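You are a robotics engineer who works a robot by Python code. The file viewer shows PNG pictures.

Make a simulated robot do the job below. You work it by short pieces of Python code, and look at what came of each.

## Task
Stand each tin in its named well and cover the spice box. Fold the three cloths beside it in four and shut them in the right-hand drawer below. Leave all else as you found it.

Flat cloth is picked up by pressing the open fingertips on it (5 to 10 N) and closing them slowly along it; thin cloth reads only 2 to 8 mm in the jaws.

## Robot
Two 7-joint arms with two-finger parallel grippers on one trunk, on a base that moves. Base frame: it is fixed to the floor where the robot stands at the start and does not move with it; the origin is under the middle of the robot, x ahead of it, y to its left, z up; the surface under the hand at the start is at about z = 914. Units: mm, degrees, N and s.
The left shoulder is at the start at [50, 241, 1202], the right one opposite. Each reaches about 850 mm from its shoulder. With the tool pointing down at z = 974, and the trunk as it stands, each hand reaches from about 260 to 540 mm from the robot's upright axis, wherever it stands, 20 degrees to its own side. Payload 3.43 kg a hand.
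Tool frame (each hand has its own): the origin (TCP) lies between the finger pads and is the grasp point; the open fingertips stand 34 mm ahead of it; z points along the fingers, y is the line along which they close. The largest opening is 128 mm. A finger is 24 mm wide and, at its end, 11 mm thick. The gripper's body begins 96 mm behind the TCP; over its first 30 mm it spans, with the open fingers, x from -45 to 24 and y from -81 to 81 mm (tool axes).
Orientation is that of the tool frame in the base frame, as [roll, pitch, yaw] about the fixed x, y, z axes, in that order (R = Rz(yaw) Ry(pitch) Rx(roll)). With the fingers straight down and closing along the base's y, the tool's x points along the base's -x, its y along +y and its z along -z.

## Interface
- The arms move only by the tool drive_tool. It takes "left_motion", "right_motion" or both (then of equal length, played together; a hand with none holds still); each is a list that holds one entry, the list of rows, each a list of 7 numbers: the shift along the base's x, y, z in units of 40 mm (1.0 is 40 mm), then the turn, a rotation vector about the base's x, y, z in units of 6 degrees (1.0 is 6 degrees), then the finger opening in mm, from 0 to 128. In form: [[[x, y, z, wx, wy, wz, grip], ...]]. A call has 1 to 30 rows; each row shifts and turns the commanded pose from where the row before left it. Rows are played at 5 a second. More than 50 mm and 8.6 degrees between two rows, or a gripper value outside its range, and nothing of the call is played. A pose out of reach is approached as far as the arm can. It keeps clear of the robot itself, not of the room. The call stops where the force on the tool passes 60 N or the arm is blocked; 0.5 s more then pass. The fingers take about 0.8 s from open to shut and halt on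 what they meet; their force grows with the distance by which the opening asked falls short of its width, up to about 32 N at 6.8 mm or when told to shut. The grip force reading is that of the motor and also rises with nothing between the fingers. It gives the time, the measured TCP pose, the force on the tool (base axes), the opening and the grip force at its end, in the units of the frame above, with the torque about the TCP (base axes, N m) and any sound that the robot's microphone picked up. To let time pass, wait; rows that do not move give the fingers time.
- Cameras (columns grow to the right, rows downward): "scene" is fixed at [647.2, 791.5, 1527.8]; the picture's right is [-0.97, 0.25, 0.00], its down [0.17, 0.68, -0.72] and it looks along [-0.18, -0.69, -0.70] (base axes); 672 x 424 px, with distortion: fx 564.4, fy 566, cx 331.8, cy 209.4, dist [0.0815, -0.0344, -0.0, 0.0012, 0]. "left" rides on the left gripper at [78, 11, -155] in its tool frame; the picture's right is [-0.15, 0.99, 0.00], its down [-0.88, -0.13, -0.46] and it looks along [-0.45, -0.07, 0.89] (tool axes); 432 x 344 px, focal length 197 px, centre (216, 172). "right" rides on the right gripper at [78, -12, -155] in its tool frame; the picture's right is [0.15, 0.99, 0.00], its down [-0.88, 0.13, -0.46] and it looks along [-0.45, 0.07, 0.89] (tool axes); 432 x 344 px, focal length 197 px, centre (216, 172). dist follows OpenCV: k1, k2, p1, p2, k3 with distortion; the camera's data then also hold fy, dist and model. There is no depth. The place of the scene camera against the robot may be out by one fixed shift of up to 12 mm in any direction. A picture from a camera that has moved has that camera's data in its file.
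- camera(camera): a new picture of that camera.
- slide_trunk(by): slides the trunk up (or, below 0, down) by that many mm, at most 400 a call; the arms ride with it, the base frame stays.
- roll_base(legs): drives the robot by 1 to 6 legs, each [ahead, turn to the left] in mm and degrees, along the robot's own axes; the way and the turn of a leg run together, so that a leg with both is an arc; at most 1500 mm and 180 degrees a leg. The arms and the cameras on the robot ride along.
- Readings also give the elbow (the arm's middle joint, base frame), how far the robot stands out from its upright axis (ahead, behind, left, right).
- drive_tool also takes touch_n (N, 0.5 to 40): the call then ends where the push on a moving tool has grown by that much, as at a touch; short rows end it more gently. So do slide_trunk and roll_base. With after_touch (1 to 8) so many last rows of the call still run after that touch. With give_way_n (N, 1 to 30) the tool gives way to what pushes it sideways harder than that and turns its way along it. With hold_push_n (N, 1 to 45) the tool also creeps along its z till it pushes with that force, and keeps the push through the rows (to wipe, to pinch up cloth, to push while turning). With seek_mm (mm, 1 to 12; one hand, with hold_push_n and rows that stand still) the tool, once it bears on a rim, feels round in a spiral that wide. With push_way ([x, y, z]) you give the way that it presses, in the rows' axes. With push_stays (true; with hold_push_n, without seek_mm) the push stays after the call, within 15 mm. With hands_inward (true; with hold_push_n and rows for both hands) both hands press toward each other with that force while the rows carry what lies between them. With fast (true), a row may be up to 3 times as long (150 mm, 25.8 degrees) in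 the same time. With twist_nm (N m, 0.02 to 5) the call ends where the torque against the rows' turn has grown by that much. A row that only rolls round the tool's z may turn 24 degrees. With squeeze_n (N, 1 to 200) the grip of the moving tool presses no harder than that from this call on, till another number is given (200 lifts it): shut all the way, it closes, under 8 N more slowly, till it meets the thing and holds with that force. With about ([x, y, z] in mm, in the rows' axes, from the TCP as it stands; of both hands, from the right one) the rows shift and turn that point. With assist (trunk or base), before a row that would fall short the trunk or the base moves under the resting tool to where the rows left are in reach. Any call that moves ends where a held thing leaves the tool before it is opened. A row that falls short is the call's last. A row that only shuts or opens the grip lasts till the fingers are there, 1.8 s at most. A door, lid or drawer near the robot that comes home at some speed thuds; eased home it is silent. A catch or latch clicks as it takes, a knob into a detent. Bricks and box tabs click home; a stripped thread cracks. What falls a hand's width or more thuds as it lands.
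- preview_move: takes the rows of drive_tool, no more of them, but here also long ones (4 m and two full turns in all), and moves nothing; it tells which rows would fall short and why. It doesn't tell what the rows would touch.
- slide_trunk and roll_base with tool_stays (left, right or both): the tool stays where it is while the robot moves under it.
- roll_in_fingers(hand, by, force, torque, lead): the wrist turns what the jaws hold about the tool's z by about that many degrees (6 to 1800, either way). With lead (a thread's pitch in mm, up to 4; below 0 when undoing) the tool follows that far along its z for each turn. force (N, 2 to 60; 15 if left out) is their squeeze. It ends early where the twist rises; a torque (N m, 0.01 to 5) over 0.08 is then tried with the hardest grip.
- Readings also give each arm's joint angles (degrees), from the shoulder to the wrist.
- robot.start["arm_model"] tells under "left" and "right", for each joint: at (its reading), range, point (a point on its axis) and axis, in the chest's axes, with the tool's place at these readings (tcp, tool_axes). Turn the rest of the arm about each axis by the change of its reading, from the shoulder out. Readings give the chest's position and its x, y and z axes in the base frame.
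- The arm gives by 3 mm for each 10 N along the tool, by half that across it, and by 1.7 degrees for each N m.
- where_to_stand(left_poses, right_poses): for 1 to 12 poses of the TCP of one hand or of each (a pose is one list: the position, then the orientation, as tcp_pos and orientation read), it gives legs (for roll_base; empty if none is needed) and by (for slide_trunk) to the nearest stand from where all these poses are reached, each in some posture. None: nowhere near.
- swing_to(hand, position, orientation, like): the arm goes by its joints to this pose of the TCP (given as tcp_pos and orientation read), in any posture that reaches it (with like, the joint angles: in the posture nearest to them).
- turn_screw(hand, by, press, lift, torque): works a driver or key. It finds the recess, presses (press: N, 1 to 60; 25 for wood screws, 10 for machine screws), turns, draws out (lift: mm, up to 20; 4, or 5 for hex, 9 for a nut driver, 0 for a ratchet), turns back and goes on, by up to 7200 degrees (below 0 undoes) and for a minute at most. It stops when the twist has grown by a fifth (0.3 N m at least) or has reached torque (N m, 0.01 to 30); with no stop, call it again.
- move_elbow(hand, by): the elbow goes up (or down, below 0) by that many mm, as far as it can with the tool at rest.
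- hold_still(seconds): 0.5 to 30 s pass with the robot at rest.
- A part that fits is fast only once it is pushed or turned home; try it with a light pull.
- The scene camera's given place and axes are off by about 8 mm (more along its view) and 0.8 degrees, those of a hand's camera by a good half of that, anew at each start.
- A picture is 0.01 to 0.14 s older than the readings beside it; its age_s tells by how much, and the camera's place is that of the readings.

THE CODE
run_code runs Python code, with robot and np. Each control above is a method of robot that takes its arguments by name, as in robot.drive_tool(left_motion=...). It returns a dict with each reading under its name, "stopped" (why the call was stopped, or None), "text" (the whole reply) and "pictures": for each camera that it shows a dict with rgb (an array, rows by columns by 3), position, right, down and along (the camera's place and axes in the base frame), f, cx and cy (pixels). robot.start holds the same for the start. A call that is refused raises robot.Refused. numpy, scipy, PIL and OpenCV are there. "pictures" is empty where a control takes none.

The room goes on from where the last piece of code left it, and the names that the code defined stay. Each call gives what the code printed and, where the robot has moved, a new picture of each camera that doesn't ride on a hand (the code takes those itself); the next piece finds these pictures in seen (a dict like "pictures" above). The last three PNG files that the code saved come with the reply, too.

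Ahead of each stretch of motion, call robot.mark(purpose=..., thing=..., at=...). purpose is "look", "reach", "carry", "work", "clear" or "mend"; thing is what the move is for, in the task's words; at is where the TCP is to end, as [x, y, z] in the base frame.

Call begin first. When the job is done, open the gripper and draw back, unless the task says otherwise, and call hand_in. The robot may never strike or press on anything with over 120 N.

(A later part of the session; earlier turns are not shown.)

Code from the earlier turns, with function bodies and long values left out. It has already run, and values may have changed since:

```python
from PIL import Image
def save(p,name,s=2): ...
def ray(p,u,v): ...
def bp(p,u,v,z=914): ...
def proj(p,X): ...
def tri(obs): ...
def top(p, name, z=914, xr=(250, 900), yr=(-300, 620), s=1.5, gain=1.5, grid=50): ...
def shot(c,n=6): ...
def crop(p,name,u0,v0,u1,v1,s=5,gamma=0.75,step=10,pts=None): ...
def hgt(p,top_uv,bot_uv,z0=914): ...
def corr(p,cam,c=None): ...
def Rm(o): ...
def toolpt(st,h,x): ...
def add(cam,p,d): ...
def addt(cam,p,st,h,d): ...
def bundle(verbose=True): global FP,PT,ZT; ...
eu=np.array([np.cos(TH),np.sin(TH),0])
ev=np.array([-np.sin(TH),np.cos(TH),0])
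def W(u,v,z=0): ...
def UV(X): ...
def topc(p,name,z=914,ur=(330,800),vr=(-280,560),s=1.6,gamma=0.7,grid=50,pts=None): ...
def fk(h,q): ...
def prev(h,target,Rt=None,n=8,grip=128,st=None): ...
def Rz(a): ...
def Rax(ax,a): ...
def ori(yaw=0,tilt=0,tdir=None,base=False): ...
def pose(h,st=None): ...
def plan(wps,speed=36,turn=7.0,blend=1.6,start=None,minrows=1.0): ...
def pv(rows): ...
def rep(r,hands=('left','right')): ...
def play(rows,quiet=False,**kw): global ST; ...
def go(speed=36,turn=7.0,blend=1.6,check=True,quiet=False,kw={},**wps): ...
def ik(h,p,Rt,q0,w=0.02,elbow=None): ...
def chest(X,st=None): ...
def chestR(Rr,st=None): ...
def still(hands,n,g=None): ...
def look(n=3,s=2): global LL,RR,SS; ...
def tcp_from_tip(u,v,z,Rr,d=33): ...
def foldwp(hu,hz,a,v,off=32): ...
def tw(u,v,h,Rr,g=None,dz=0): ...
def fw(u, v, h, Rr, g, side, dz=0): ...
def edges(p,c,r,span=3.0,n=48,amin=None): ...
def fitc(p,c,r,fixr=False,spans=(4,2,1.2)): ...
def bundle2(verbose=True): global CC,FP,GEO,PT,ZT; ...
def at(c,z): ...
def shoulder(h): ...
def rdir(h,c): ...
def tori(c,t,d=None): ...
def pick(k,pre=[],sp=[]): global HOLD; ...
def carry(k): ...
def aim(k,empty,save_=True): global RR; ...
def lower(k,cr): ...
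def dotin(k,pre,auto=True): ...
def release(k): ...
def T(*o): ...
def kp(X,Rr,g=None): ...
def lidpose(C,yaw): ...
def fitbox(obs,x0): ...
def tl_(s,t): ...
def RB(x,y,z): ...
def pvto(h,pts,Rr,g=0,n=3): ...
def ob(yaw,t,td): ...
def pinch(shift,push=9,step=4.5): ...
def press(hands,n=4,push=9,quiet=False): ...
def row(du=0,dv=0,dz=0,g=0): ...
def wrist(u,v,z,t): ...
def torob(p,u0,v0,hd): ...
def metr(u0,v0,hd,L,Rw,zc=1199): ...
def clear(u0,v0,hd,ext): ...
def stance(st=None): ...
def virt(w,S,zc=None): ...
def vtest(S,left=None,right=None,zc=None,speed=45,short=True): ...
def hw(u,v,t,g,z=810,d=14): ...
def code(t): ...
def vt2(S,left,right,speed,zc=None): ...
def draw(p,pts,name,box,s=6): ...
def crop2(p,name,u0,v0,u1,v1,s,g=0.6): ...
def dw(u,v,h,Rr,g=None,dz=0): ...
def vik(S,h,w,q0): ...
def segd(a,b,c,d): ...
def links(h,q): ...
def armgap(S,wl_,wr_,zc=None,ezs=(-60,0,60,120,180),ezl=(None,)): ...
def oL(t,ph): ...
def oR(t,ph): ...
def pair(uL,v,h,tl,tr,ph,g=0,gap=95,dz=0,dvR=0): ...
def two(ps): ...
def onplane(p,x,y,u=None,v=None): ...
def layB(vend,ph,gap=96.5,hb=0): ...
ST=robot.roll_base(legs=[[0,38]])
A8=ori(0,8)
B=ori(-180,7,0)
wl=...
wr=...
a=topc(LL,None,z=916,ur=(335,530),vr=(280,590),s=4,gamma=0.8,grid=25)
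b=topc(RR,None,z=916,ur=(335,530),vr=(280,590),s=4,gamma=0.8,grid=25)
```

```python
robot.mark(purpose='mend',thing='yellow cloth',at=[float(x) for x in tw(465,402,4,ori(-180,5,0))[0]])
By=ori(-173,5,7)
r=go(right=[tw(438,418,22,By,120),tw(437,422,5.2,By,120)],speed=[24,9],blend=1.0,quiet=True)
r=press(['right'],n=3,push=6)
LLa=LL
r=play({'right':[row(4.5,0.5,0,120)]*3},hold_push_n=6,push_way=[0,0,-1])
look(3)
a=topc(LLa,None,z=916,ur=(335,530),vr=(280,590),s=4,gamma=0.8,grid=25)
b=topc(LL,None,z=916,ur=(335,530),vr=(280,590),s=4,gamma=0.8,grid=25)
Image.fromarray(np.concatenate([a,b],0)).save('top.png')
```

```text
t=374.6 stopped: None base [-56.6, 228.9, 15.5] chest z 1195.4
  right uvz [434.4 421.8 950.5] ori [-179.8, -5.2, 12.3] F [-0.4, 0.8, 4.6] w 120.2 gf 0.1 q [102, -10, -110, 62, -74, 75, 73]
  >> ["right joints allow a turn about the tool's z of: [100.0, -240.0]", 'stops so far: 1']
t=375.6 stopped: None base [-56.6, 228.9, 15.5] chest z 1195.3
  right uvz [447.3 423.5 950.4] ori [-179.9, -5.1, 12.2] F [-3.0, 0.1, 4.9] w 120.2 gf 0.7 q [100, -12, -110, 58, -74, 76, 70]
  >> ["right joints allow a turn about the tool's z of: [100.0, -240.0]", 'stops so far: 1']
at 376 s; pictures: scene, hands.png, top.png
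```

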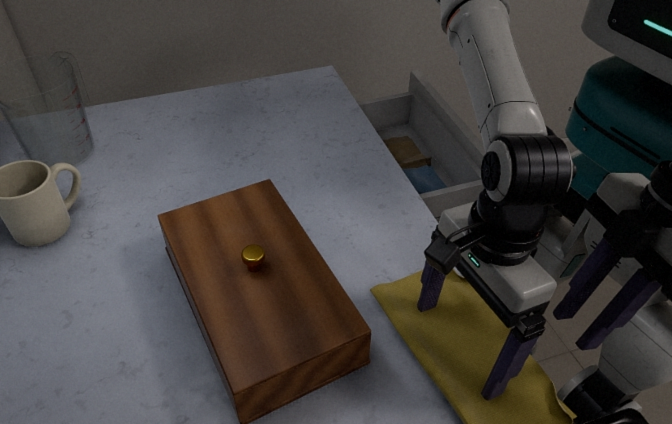

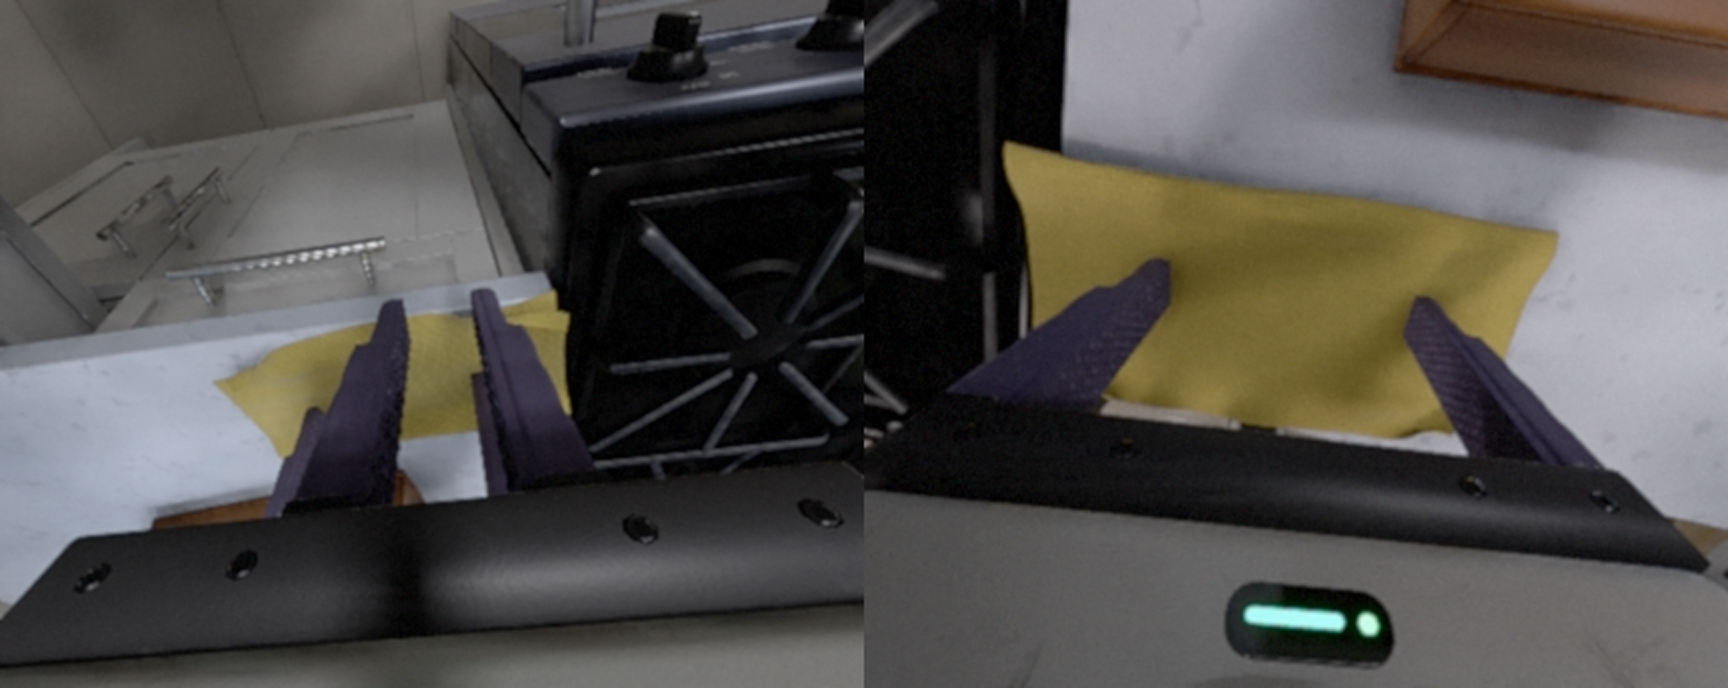

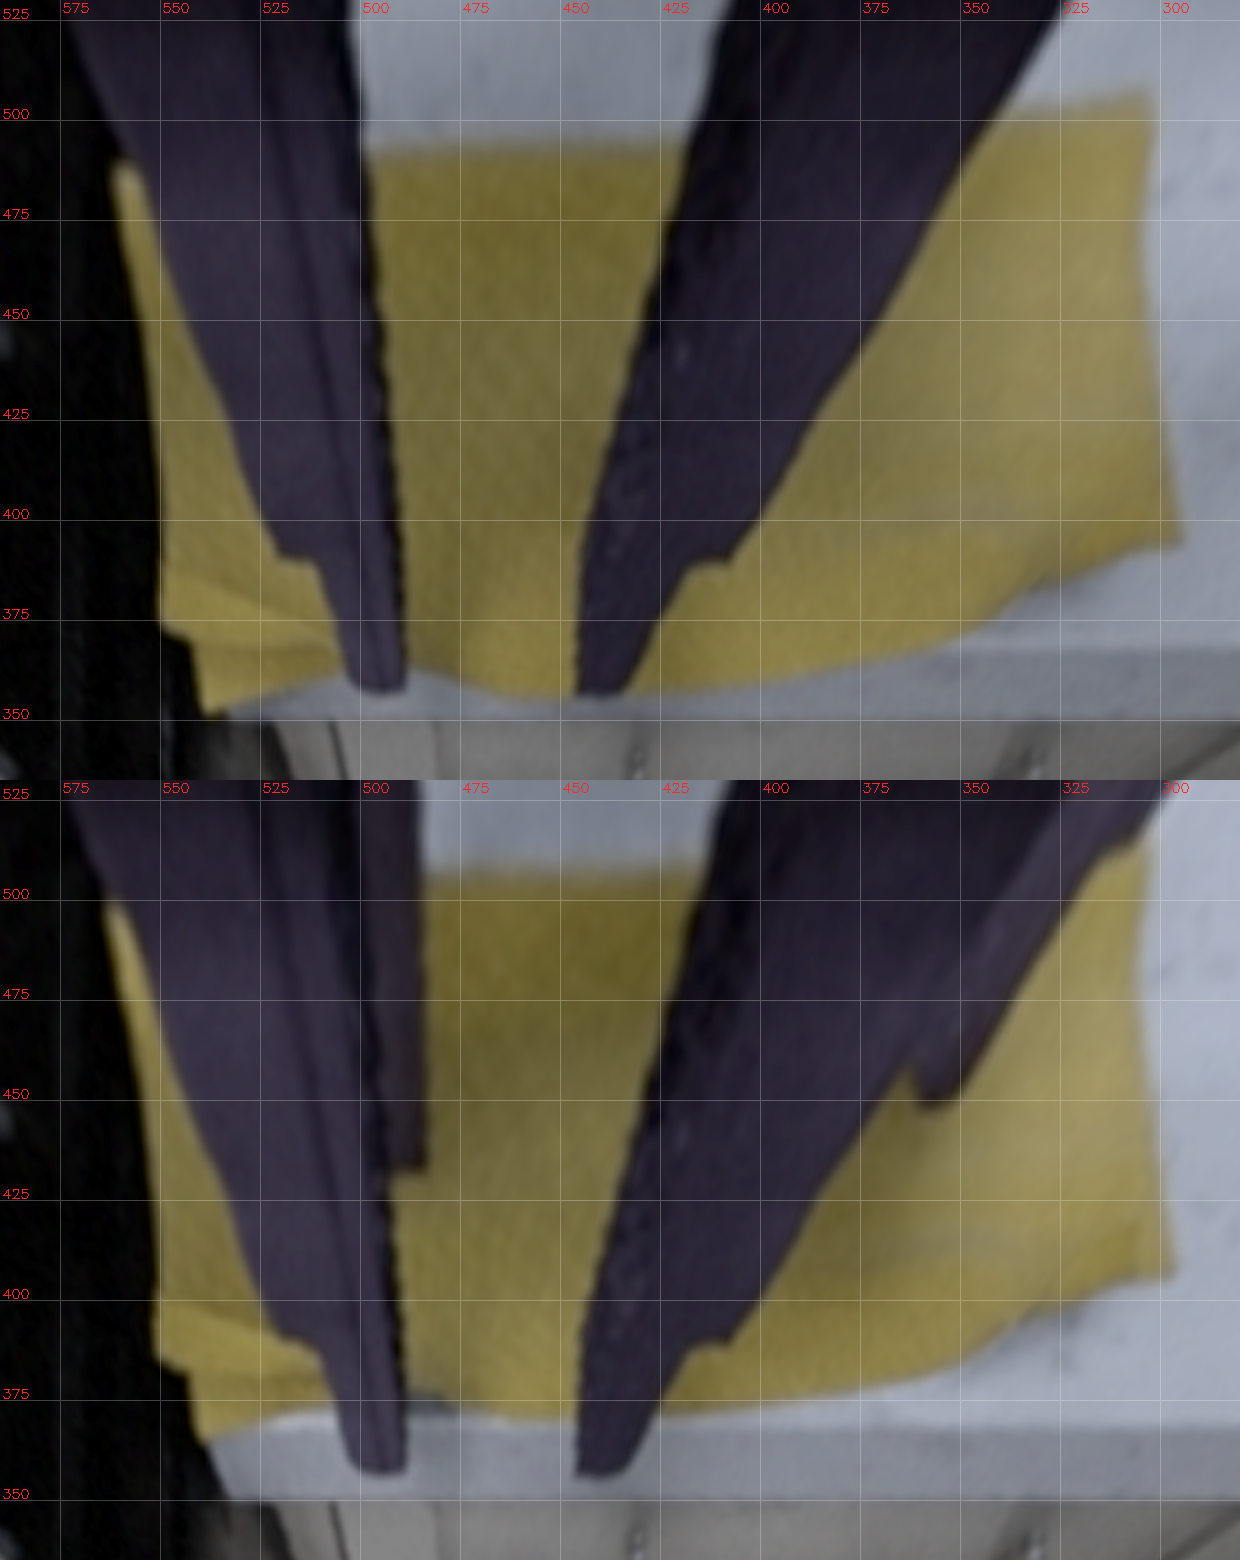

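```python
n=5
rows={'right':[[float(x) for x in (8*eu-25*ev)/n/40]+[0,0,-7.0/n/6,120.0]]*n}
r=play(rows,hold_push_n=6,push_way=[0,0,-1])
robot.mark(purpose='reach',thing='yellow cloth',at=[float(x) for x in tw(415,398,4,ori(0,14))[0]])
A=ori(0,14); B=ori(-180,8,0)
r=go(right=[tw(459,398,24,ori(-180,5,0),118),tw(485,398,40,B,70),tw(503,398,36,B,30)],left=[tw(337,462,50,ori(0,16),30),tw(365,425,46,A,30),tw(400,398,36,A,30)],speed=[14,20,16],blend=1.2)
look(3)
a=topc(LL,None,z=916,ur=(360,540),vr=(255,545),s=4,gamma=0.8,grid=25)
b=topc(RR,None,z=916,ur=(360,540),vr=(255,545),s=4,gamma=0.8,grid=25)
Image.fromarray(np.concatenate([a,b],0)).save('top.png')
```

```text
t=377.0 stopped: None base [-56.6, 228.9, 15.5] chest z 1195.3
  right uvz [455.2 400.  950.3] ori [-179.9, -4.9, 5.4] F [-1.5, 3.7, 5.0] w 120.2 gf 0.1 q [102, -8, -111, 62, -74, 75, 76]
  >> ["right joints allow a turn about the tool's z of: [100.0, -250.0]", 'stops so far: 1']
t=379.1 stopped: None base [-56.6, 228.9, 15.5] chest z 1195.3
  right uvz [499.4 396.5 979.8] ori [-180.0, -7.8, 5.0] F [-1.8, -0.1, 0.6] w 30.5 gf 0.1 q [102, -9, -110, 53, -74, 78, 70]
  left uvz [392.7 398.4 982.2] ori [-179.7, 13.9, -174.9] F [0.0, 3.3, -1.2] w 30.8 gf 0.1 q [88, 32, -85, 112, 77, -89, 69]
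  >> ["left joints allow a turn about the tool's z of: [140.0, -110.0]", "right joints allow a turn about the tool's z of: [100.0, -240.0]", 'stops so far: 1']
at 379 s; pictures: scene, hands.png, top.png
```

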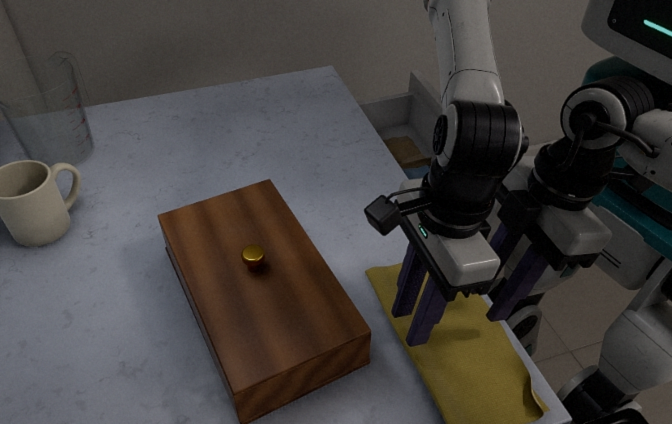

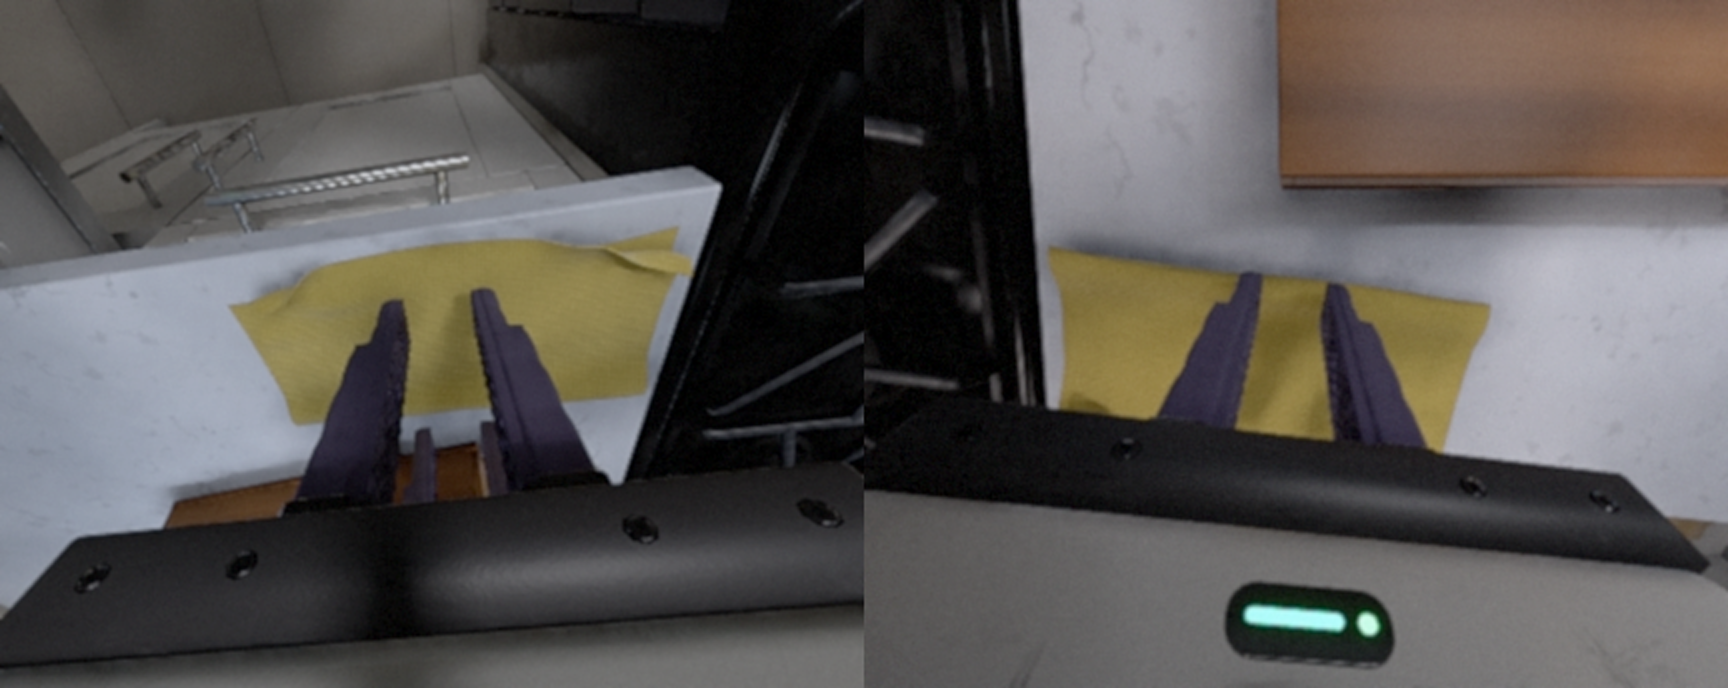

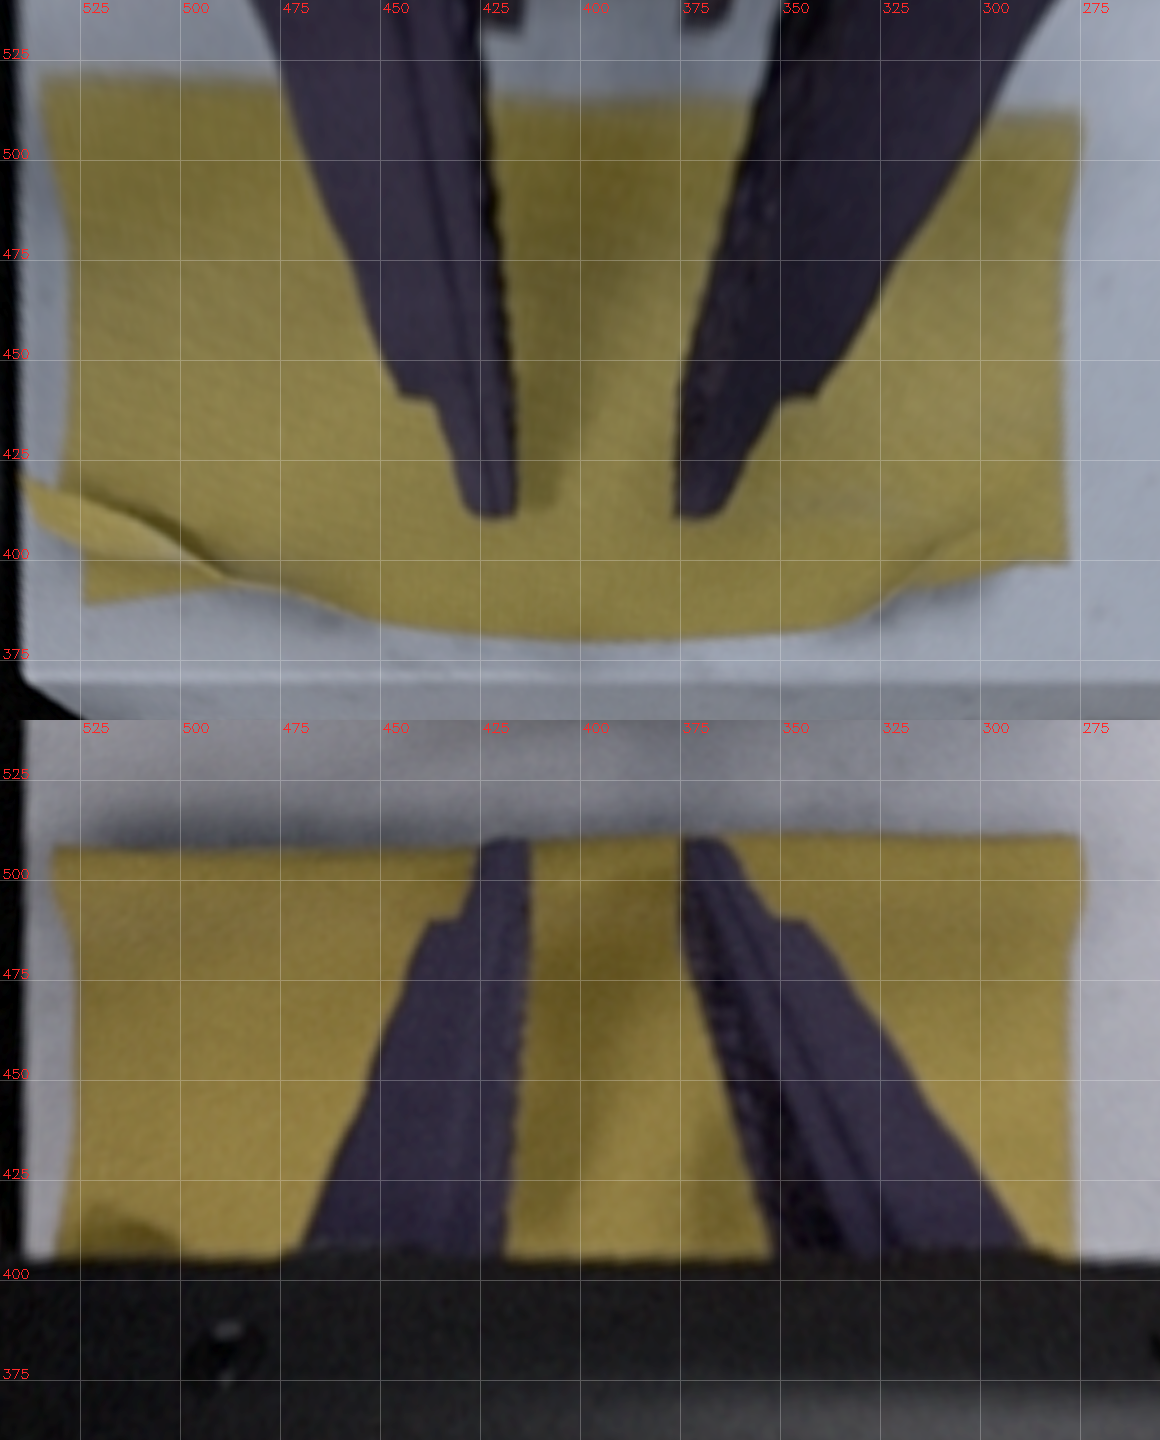

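```python
A=ori(0,20); B=ori(-180,7,0)
print(pv(plan({'left':[tw(414.3,402,20,A,30),tw(414.3,402,7.5,A,30),tw(414.3,402,135,A,30)],'right':[tw(498,402,20,B,30),tw(498,402,5.5,B,30),tw(498,402,135,B,30)]},speed=12)))
r=go(left=[tw(413,402,20,A,30),tw(414.3,402,7.5,A,30)],right=[tw(499,402,20,B,30),tw(498,402,5.5,B,30)],speed=[14,9],blend=1.0)
robot.mark(purpose='work',thing='yellow cloth',at=[float(x) for x in tw(414,402,135,A)[0]])
r=press(['left','right'],n=4)
r=pinch({'left':1.0*eu,'right':-0.6*eu})
look(2)
crop2(SS,'a.png',350,230,580,424,5,0.7)
```

```text
every row is in reach
t=381.1 stopped: None base [-56.6, 228.9, 15.5] chest z 1193.5
  left uvz [403.  401.9 952. ] ori [180.0, 20.2, -175.0] F [2.0, 1.5, 3.1] w 29.8 gf 0.0 q [86, 33, -90, 115, 67, -84, 73]
  right uvz [492.9 401.9 952.5] ori [-179.8, -7.4, 5.0] F [-0.4, 1.8, 1.7] w 30.5 gf 0.0 q [100, -10, -111, 53, -75, 76, 71]
  >> ["left joints allow a turn about the tool's z of: [150.0, -120.0]", "right joints allow a turn about the tool's z of: [100.0, -240.0]", 'stops so far: 1']
t=382.1 stopped: None base [-56.6, 228.9, 15.5] chest z 1193.7
  left uvz [403.  401.6 951.3] ori [-180.0, 20.5, -175.0] F [1.2, 3.4, 9.2] w 29.5 gf 0.1 q [86, 33, -90, 115, 67, -83, 73]
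  right uvz [493.  401.9 950.7] ori [-179.8, -7.5, 5.0] F [-0.8, 1.3, 9.0] w 30.5 gf 0.1 q [100, -10, -111, 53, -75, 76, 71]
  >> ["left joints allow a turn about the tool's z of: [150.0, -120.0]", "right joints allow a turn about the tool's z of: [100.0, -240.0]", 'stops so far: 1']
t=390.5 stopped: None base [-56.6, 228.9, 15.5] chest z 1193.5
  left uvz [403.7 401.2 951.3] ori [179.7, 20.6, -175.1] F [1.4, 4.8, 8.4] w 2.5 gf 5.5 q [86, 33, -90, 115, 66, -84, 73]
  right uvz [492.1 402.  950.7] ori [-179.7, -7.7, 4.8] F [0.7, 0.1, 9.3] w 2.8 gf 3.4 q [100, -10, -111, 53, -75, 75, 71]
  >> ["left joints allow a turn about the tool's z of: [150.0, -120.0]", "right joints allow a turn about the tool's z of: [100.0, -240.0]", 'stops so far: 1']
at 391 s; pictures: scene, hands.png, a.png
```

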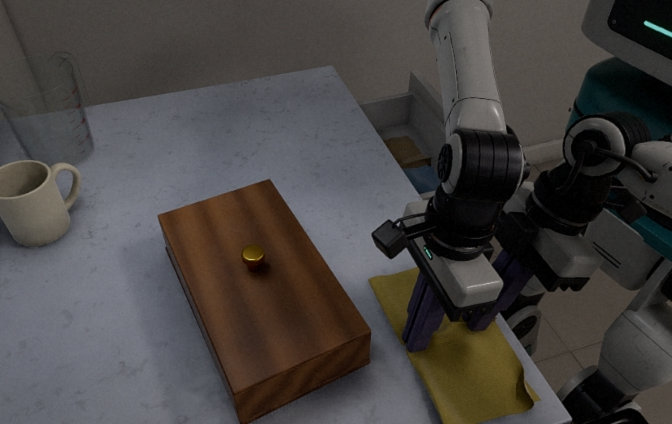

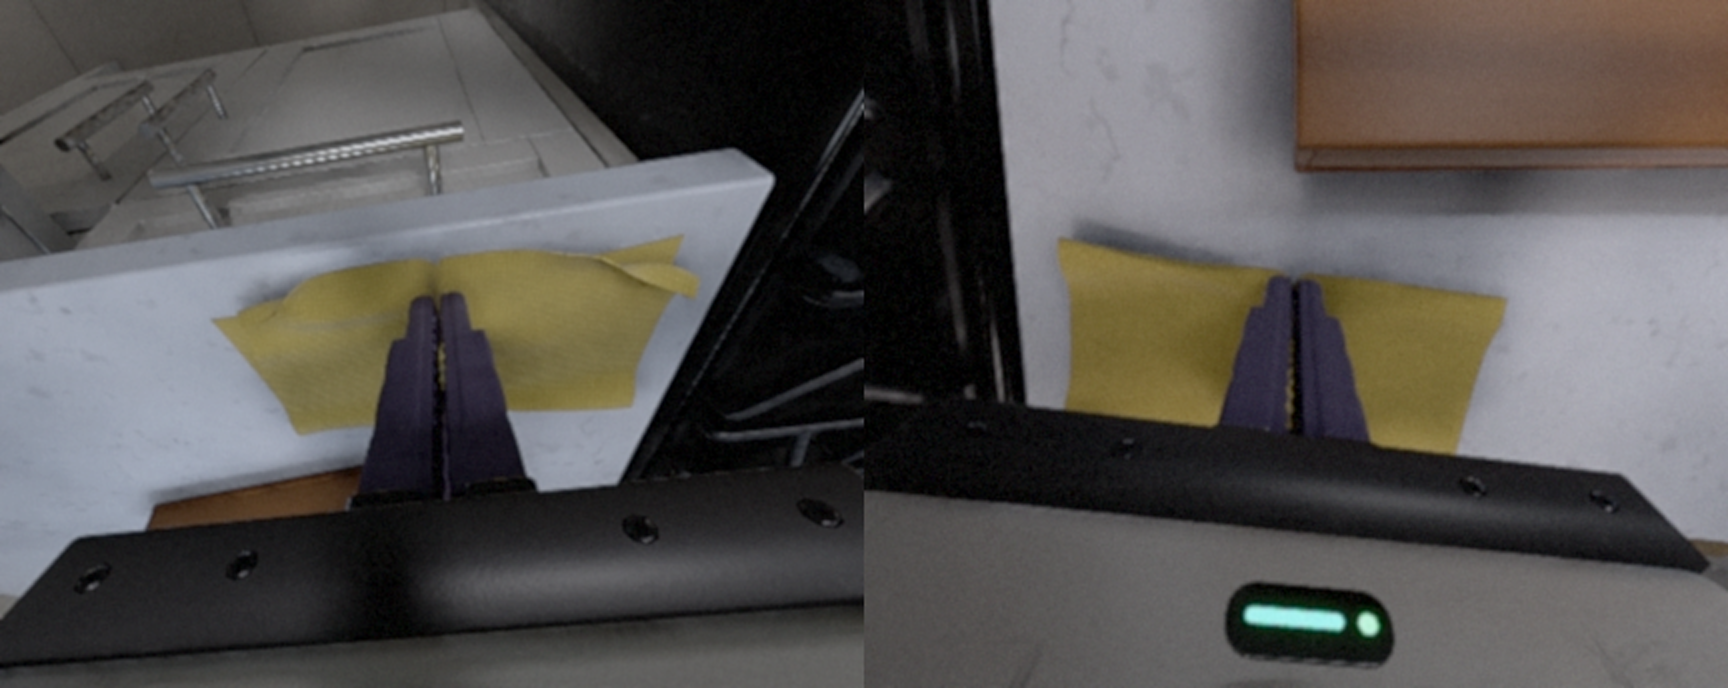

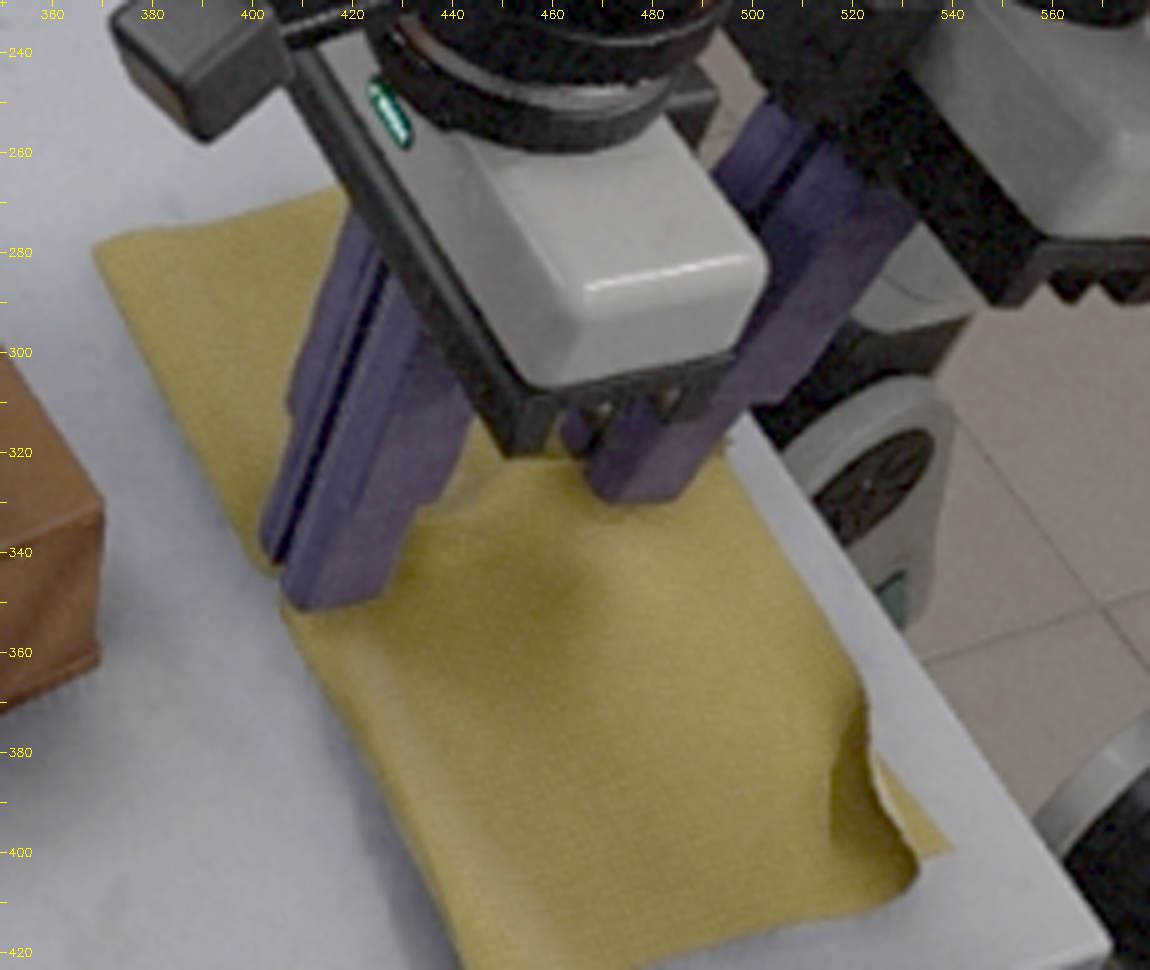

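```python
r=go(left=[tw(414.5,402,50,A,0,dz=4)],right=[tw(497,402,48,B,0,dz=4)],speed=11,blend=1.0)
look(2)
crop2(LL,'a.png',120,90,330,220,7,0.8)
```

```text
t=392.2 stopped: None base [-56.6, 228.9, 15.5] chest z 1193.5
  left uvz [403.5 402.3 993.8] ori [-179.6, 19.4, -174.9] F [0.3, 2.9, -1.6] w 2.2 gf 4.2 q [90, 33, -85, 115, 73, -88, 71]
  right uvz [493.2 402.1 994.7] ori [179.9, -6.9, 4.9] F [0.3, -0.2, -0.2] w 1.8 gf 31.7 q [104, -10, -108, 51, -73, 80, 69]
  >> ["left joints allow a turn about the tool's z of: [150.0, -110.0]", "right joints allow a turn about the tool's z of: [100.0, -240.0]", 'stops so far: 1']
at 392 s; pictures: scene, hands.png, a.png
```

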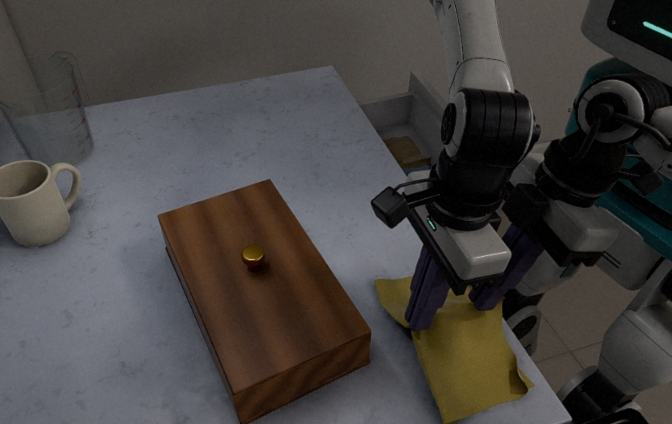

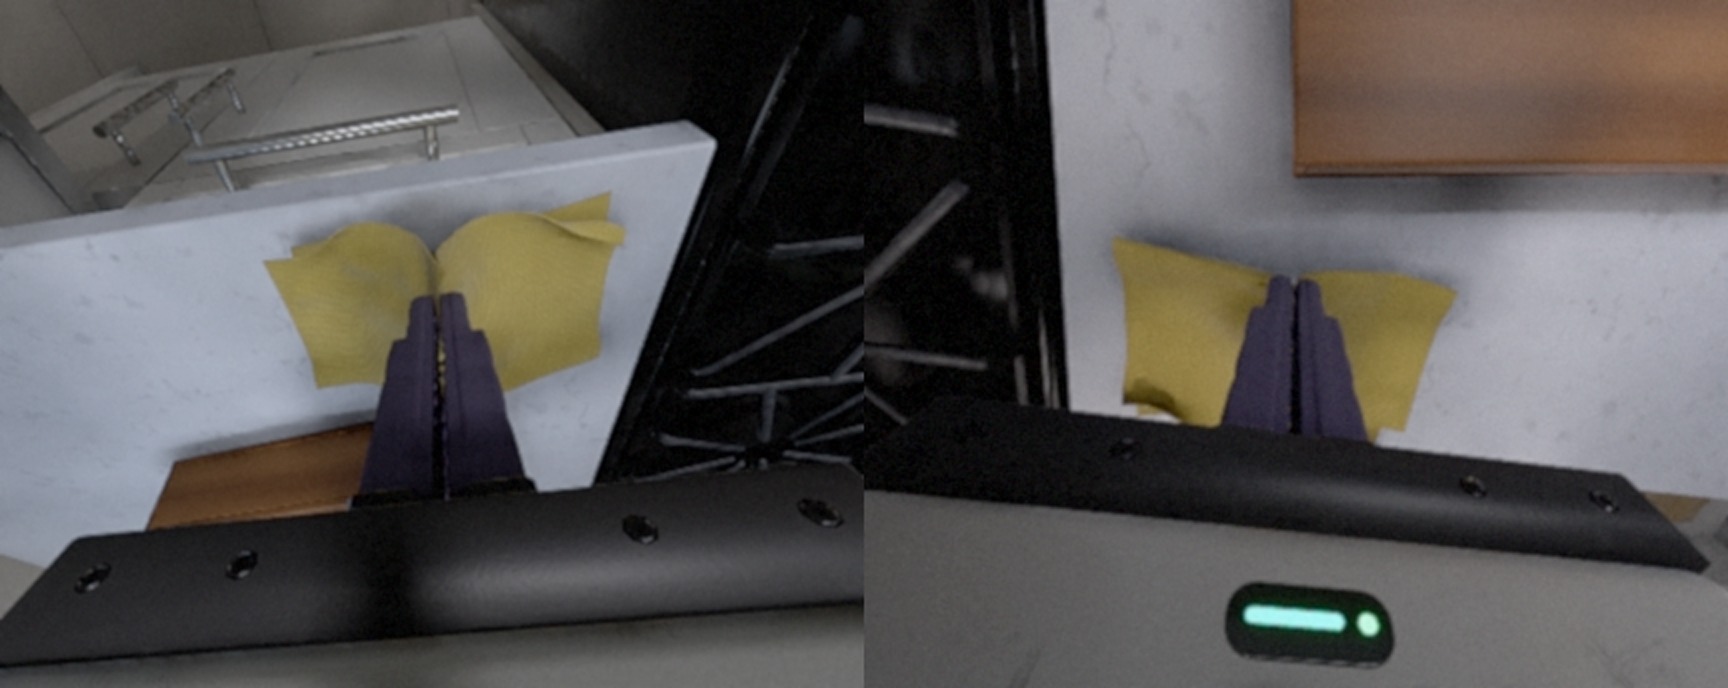

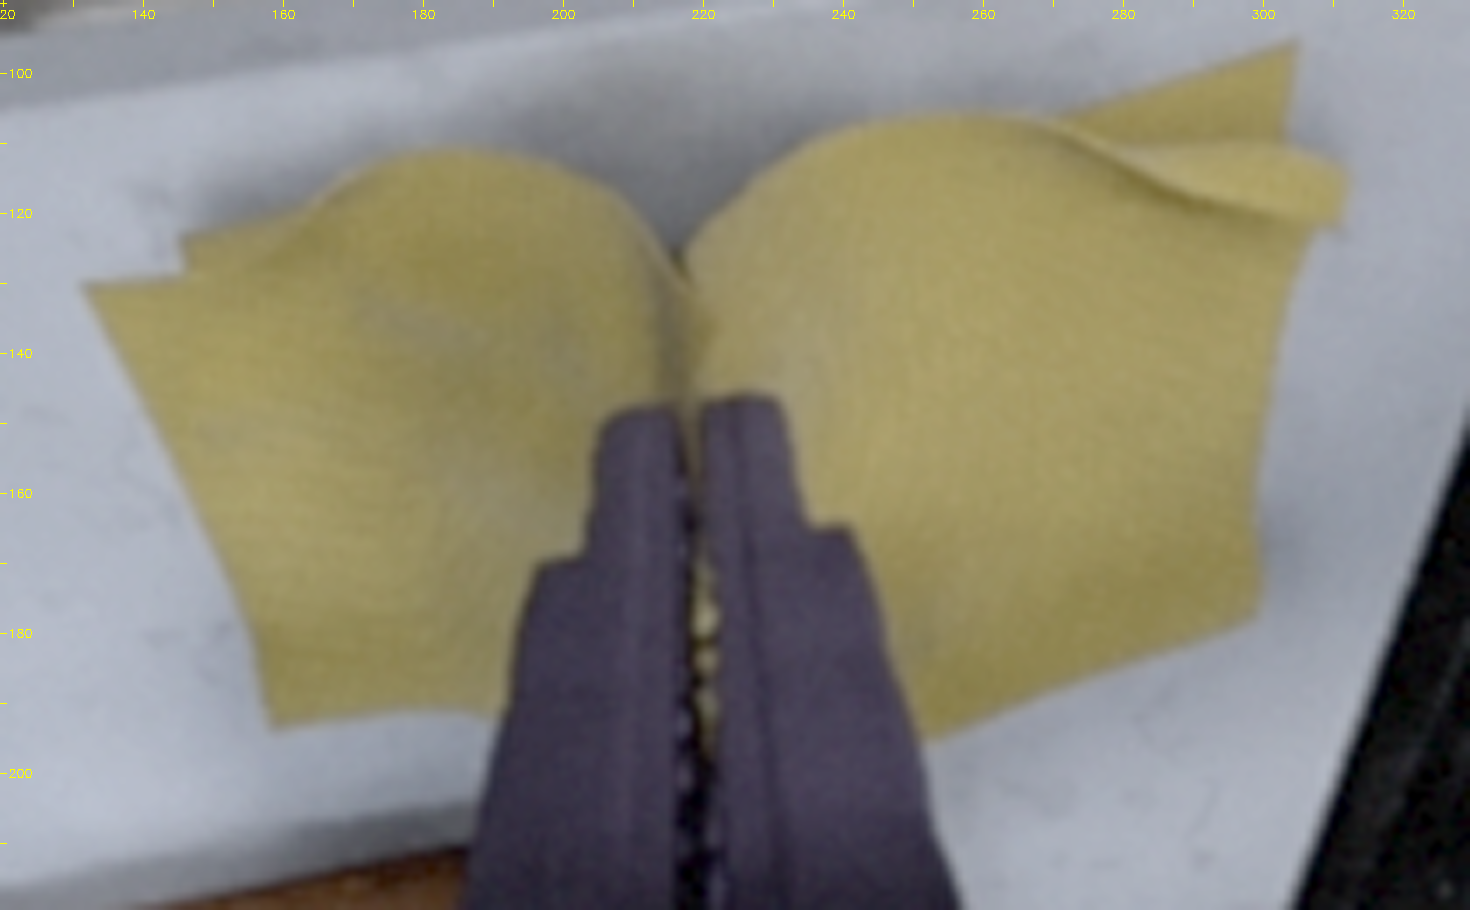

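```python
r=go(left=[tw(414.5,402,105,A,0),tw(406,396,140,A,0)],right=[tw(497,402,103,B,0),tw(488.5,396,138,B,0)],speed=13,blend=1.0)
look(3)
crop2(SS,'a.png',380,200,560,400,5,0.7); crop2(LL,'b.png',165,70,285,200,8,0.7)
```

```text
t=394.5 stopped: None base [-56.6, 228.9, 15.5] chest z 1203.5
  left uvz [ 394.4  395.8 1085. ] ori [179.9, 19.9, -175.0] F [1.8, -0.4, -0.7] w 2.2 gf 4.9 q [97, 31, -78, 113, 83, -96, 71]
  right uvz [ 484.6  396.  1084.4] ori [179.9, -6.8, 5.4] F [-0.5, 0.1, -0.6] w 1.8 gf 32.2 q [111, -9, -104, 51, -70, 88, 68]
  >> ["left joints allow a turn about the tool's z of: [150.0, -100.0]", "right joints allow a turn about the tool's z of: [110.0, -240.0]", 'stops so far: 1']
at 395 s; pictures: scene, hands.png, a.png, b.png
```

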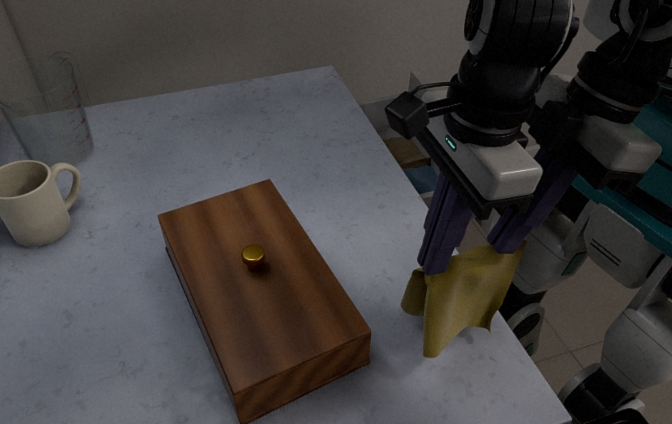

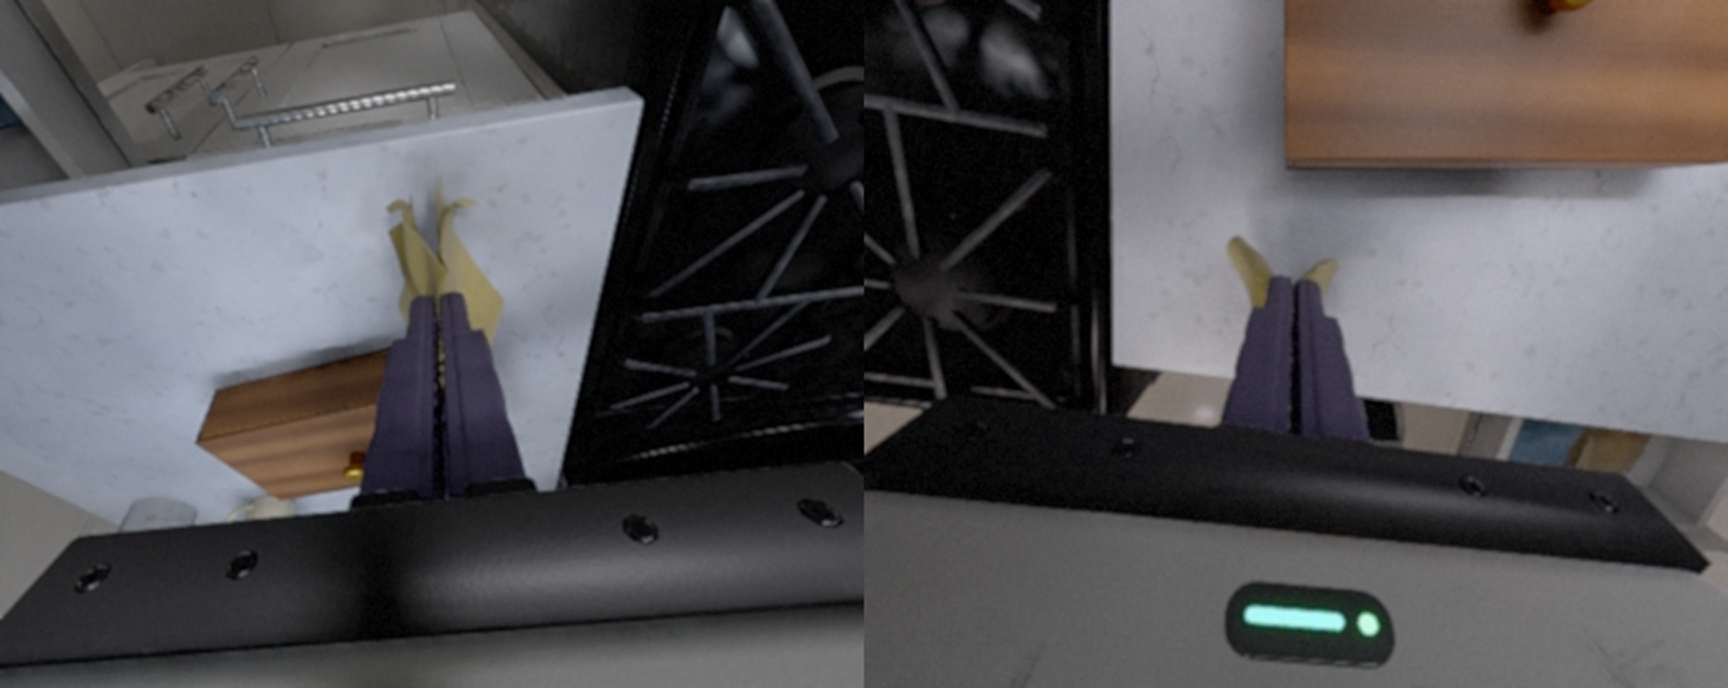

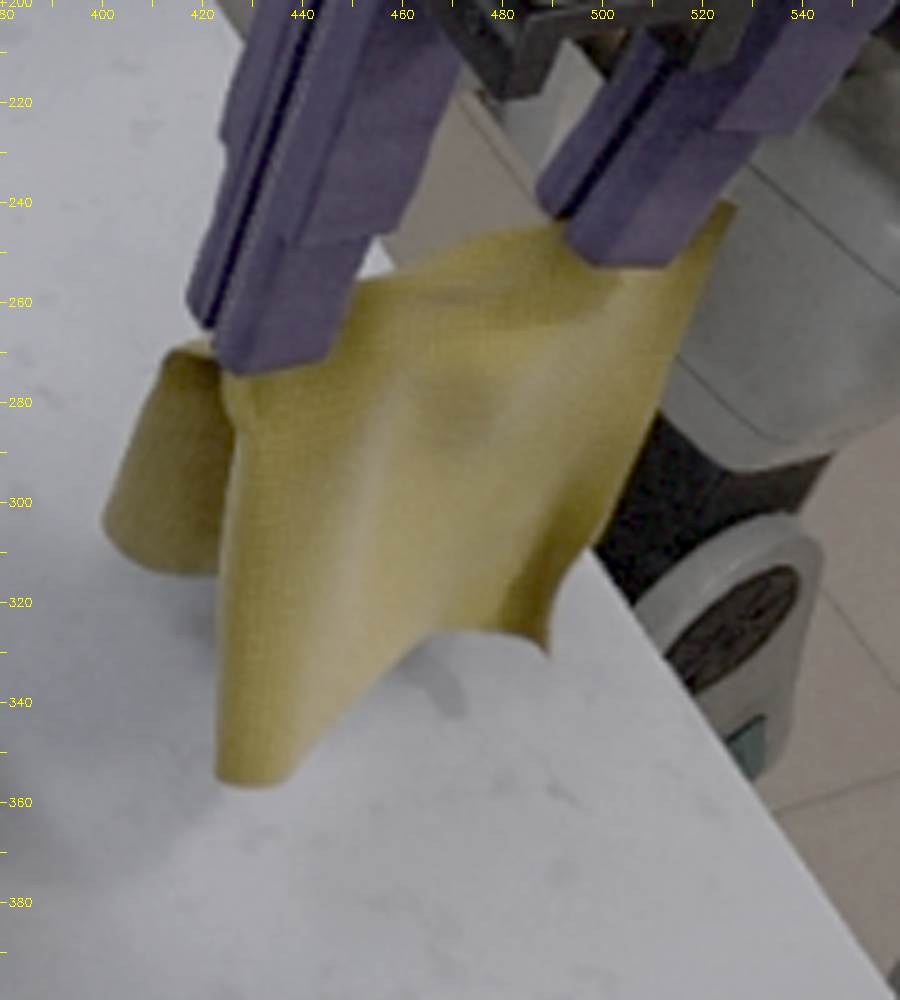

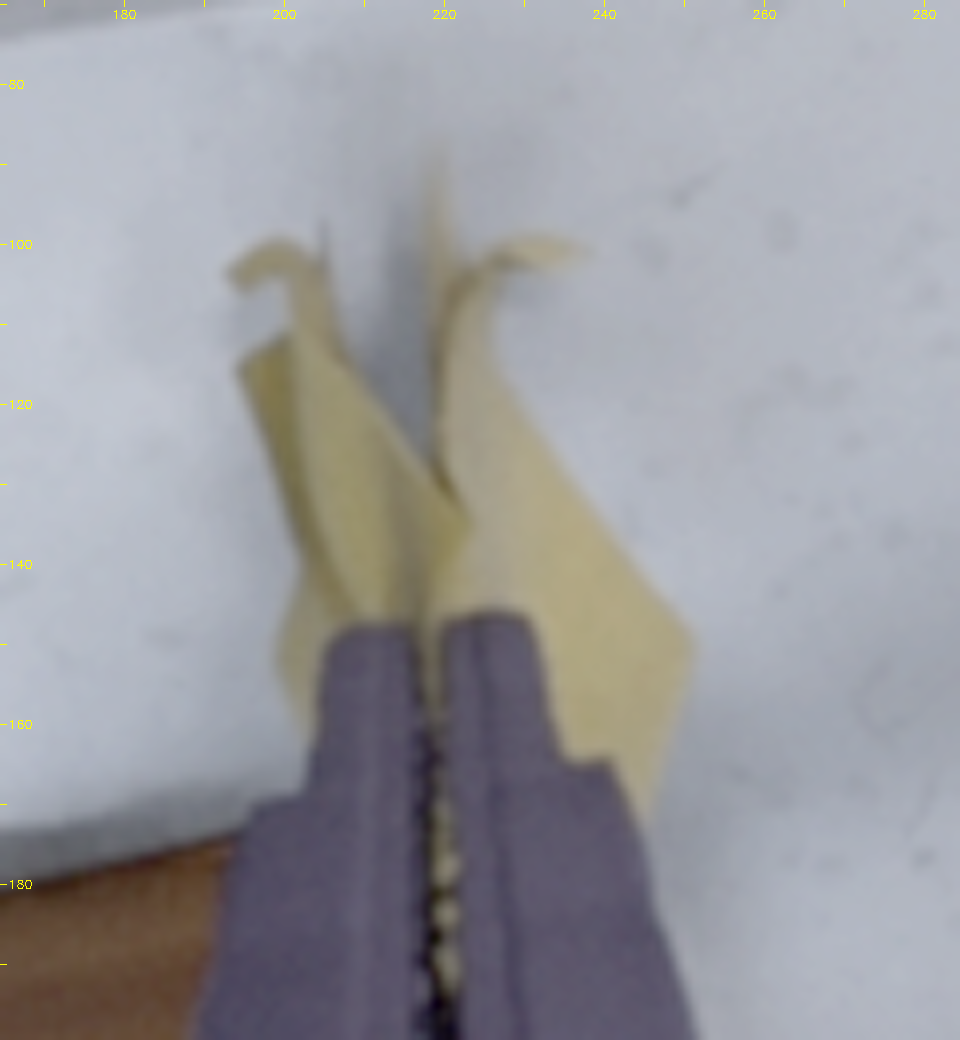

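```python
print('left crease',T((SS,425,356),(RR,(1232-864)/2,238/2)),'right crease',T((SS,400.5,305),(RR,(1336-864)/2,260/2)),'corner',T((SS,489.3,331),(LL,238,101)))
gy=82.5
def PY():
    Q1=[pair(325,110,276,17,4,3,gap=gy),pair(262,130,268,14,2,6,gap=gy),pair(256,160,205,13,1,6,gap=gy),pair(256,165,150,13,1,4,gap=gy)]
    Q2=[pair(256,125,132,13,1,4,gap=gy),pair(256,85,108,13,1,6,gap=gy),pair(257,45,75,13,1,9,gap=gy)]
    Q3=[pair(258,12,50,13,1,10,gap=gy),pair(258,-20,28,13,1,10,gap=gy)]
    return Q1,Q2,Q3
Q1,Q2,Q3=PY()
for S in [(-36,233,-27),(-36,233,-29),(-32,235,-27)]:
    d=two(Q1+Q2+Q3); print(S,vt2(S,d['left'],d['right'],[45,30,22,20,22,22,22,20,15]))
```

```text
left crease (array([503.1, 439.2, 948.6]), [0.1, 0.1]) right crease (array([496.8, 359.4, 938.3]), [0.6, 0.6]) corner (array([411.9, 428.2, 938.3]), [0.3, 0.3])
(-36, 233, -27) ok/25
(-36, 233, -29) ok/25
(-32, 235, -27) left  25 (row 25:  the robot's body; short by 6.0  /25
at 396 s; pictures: scene
```

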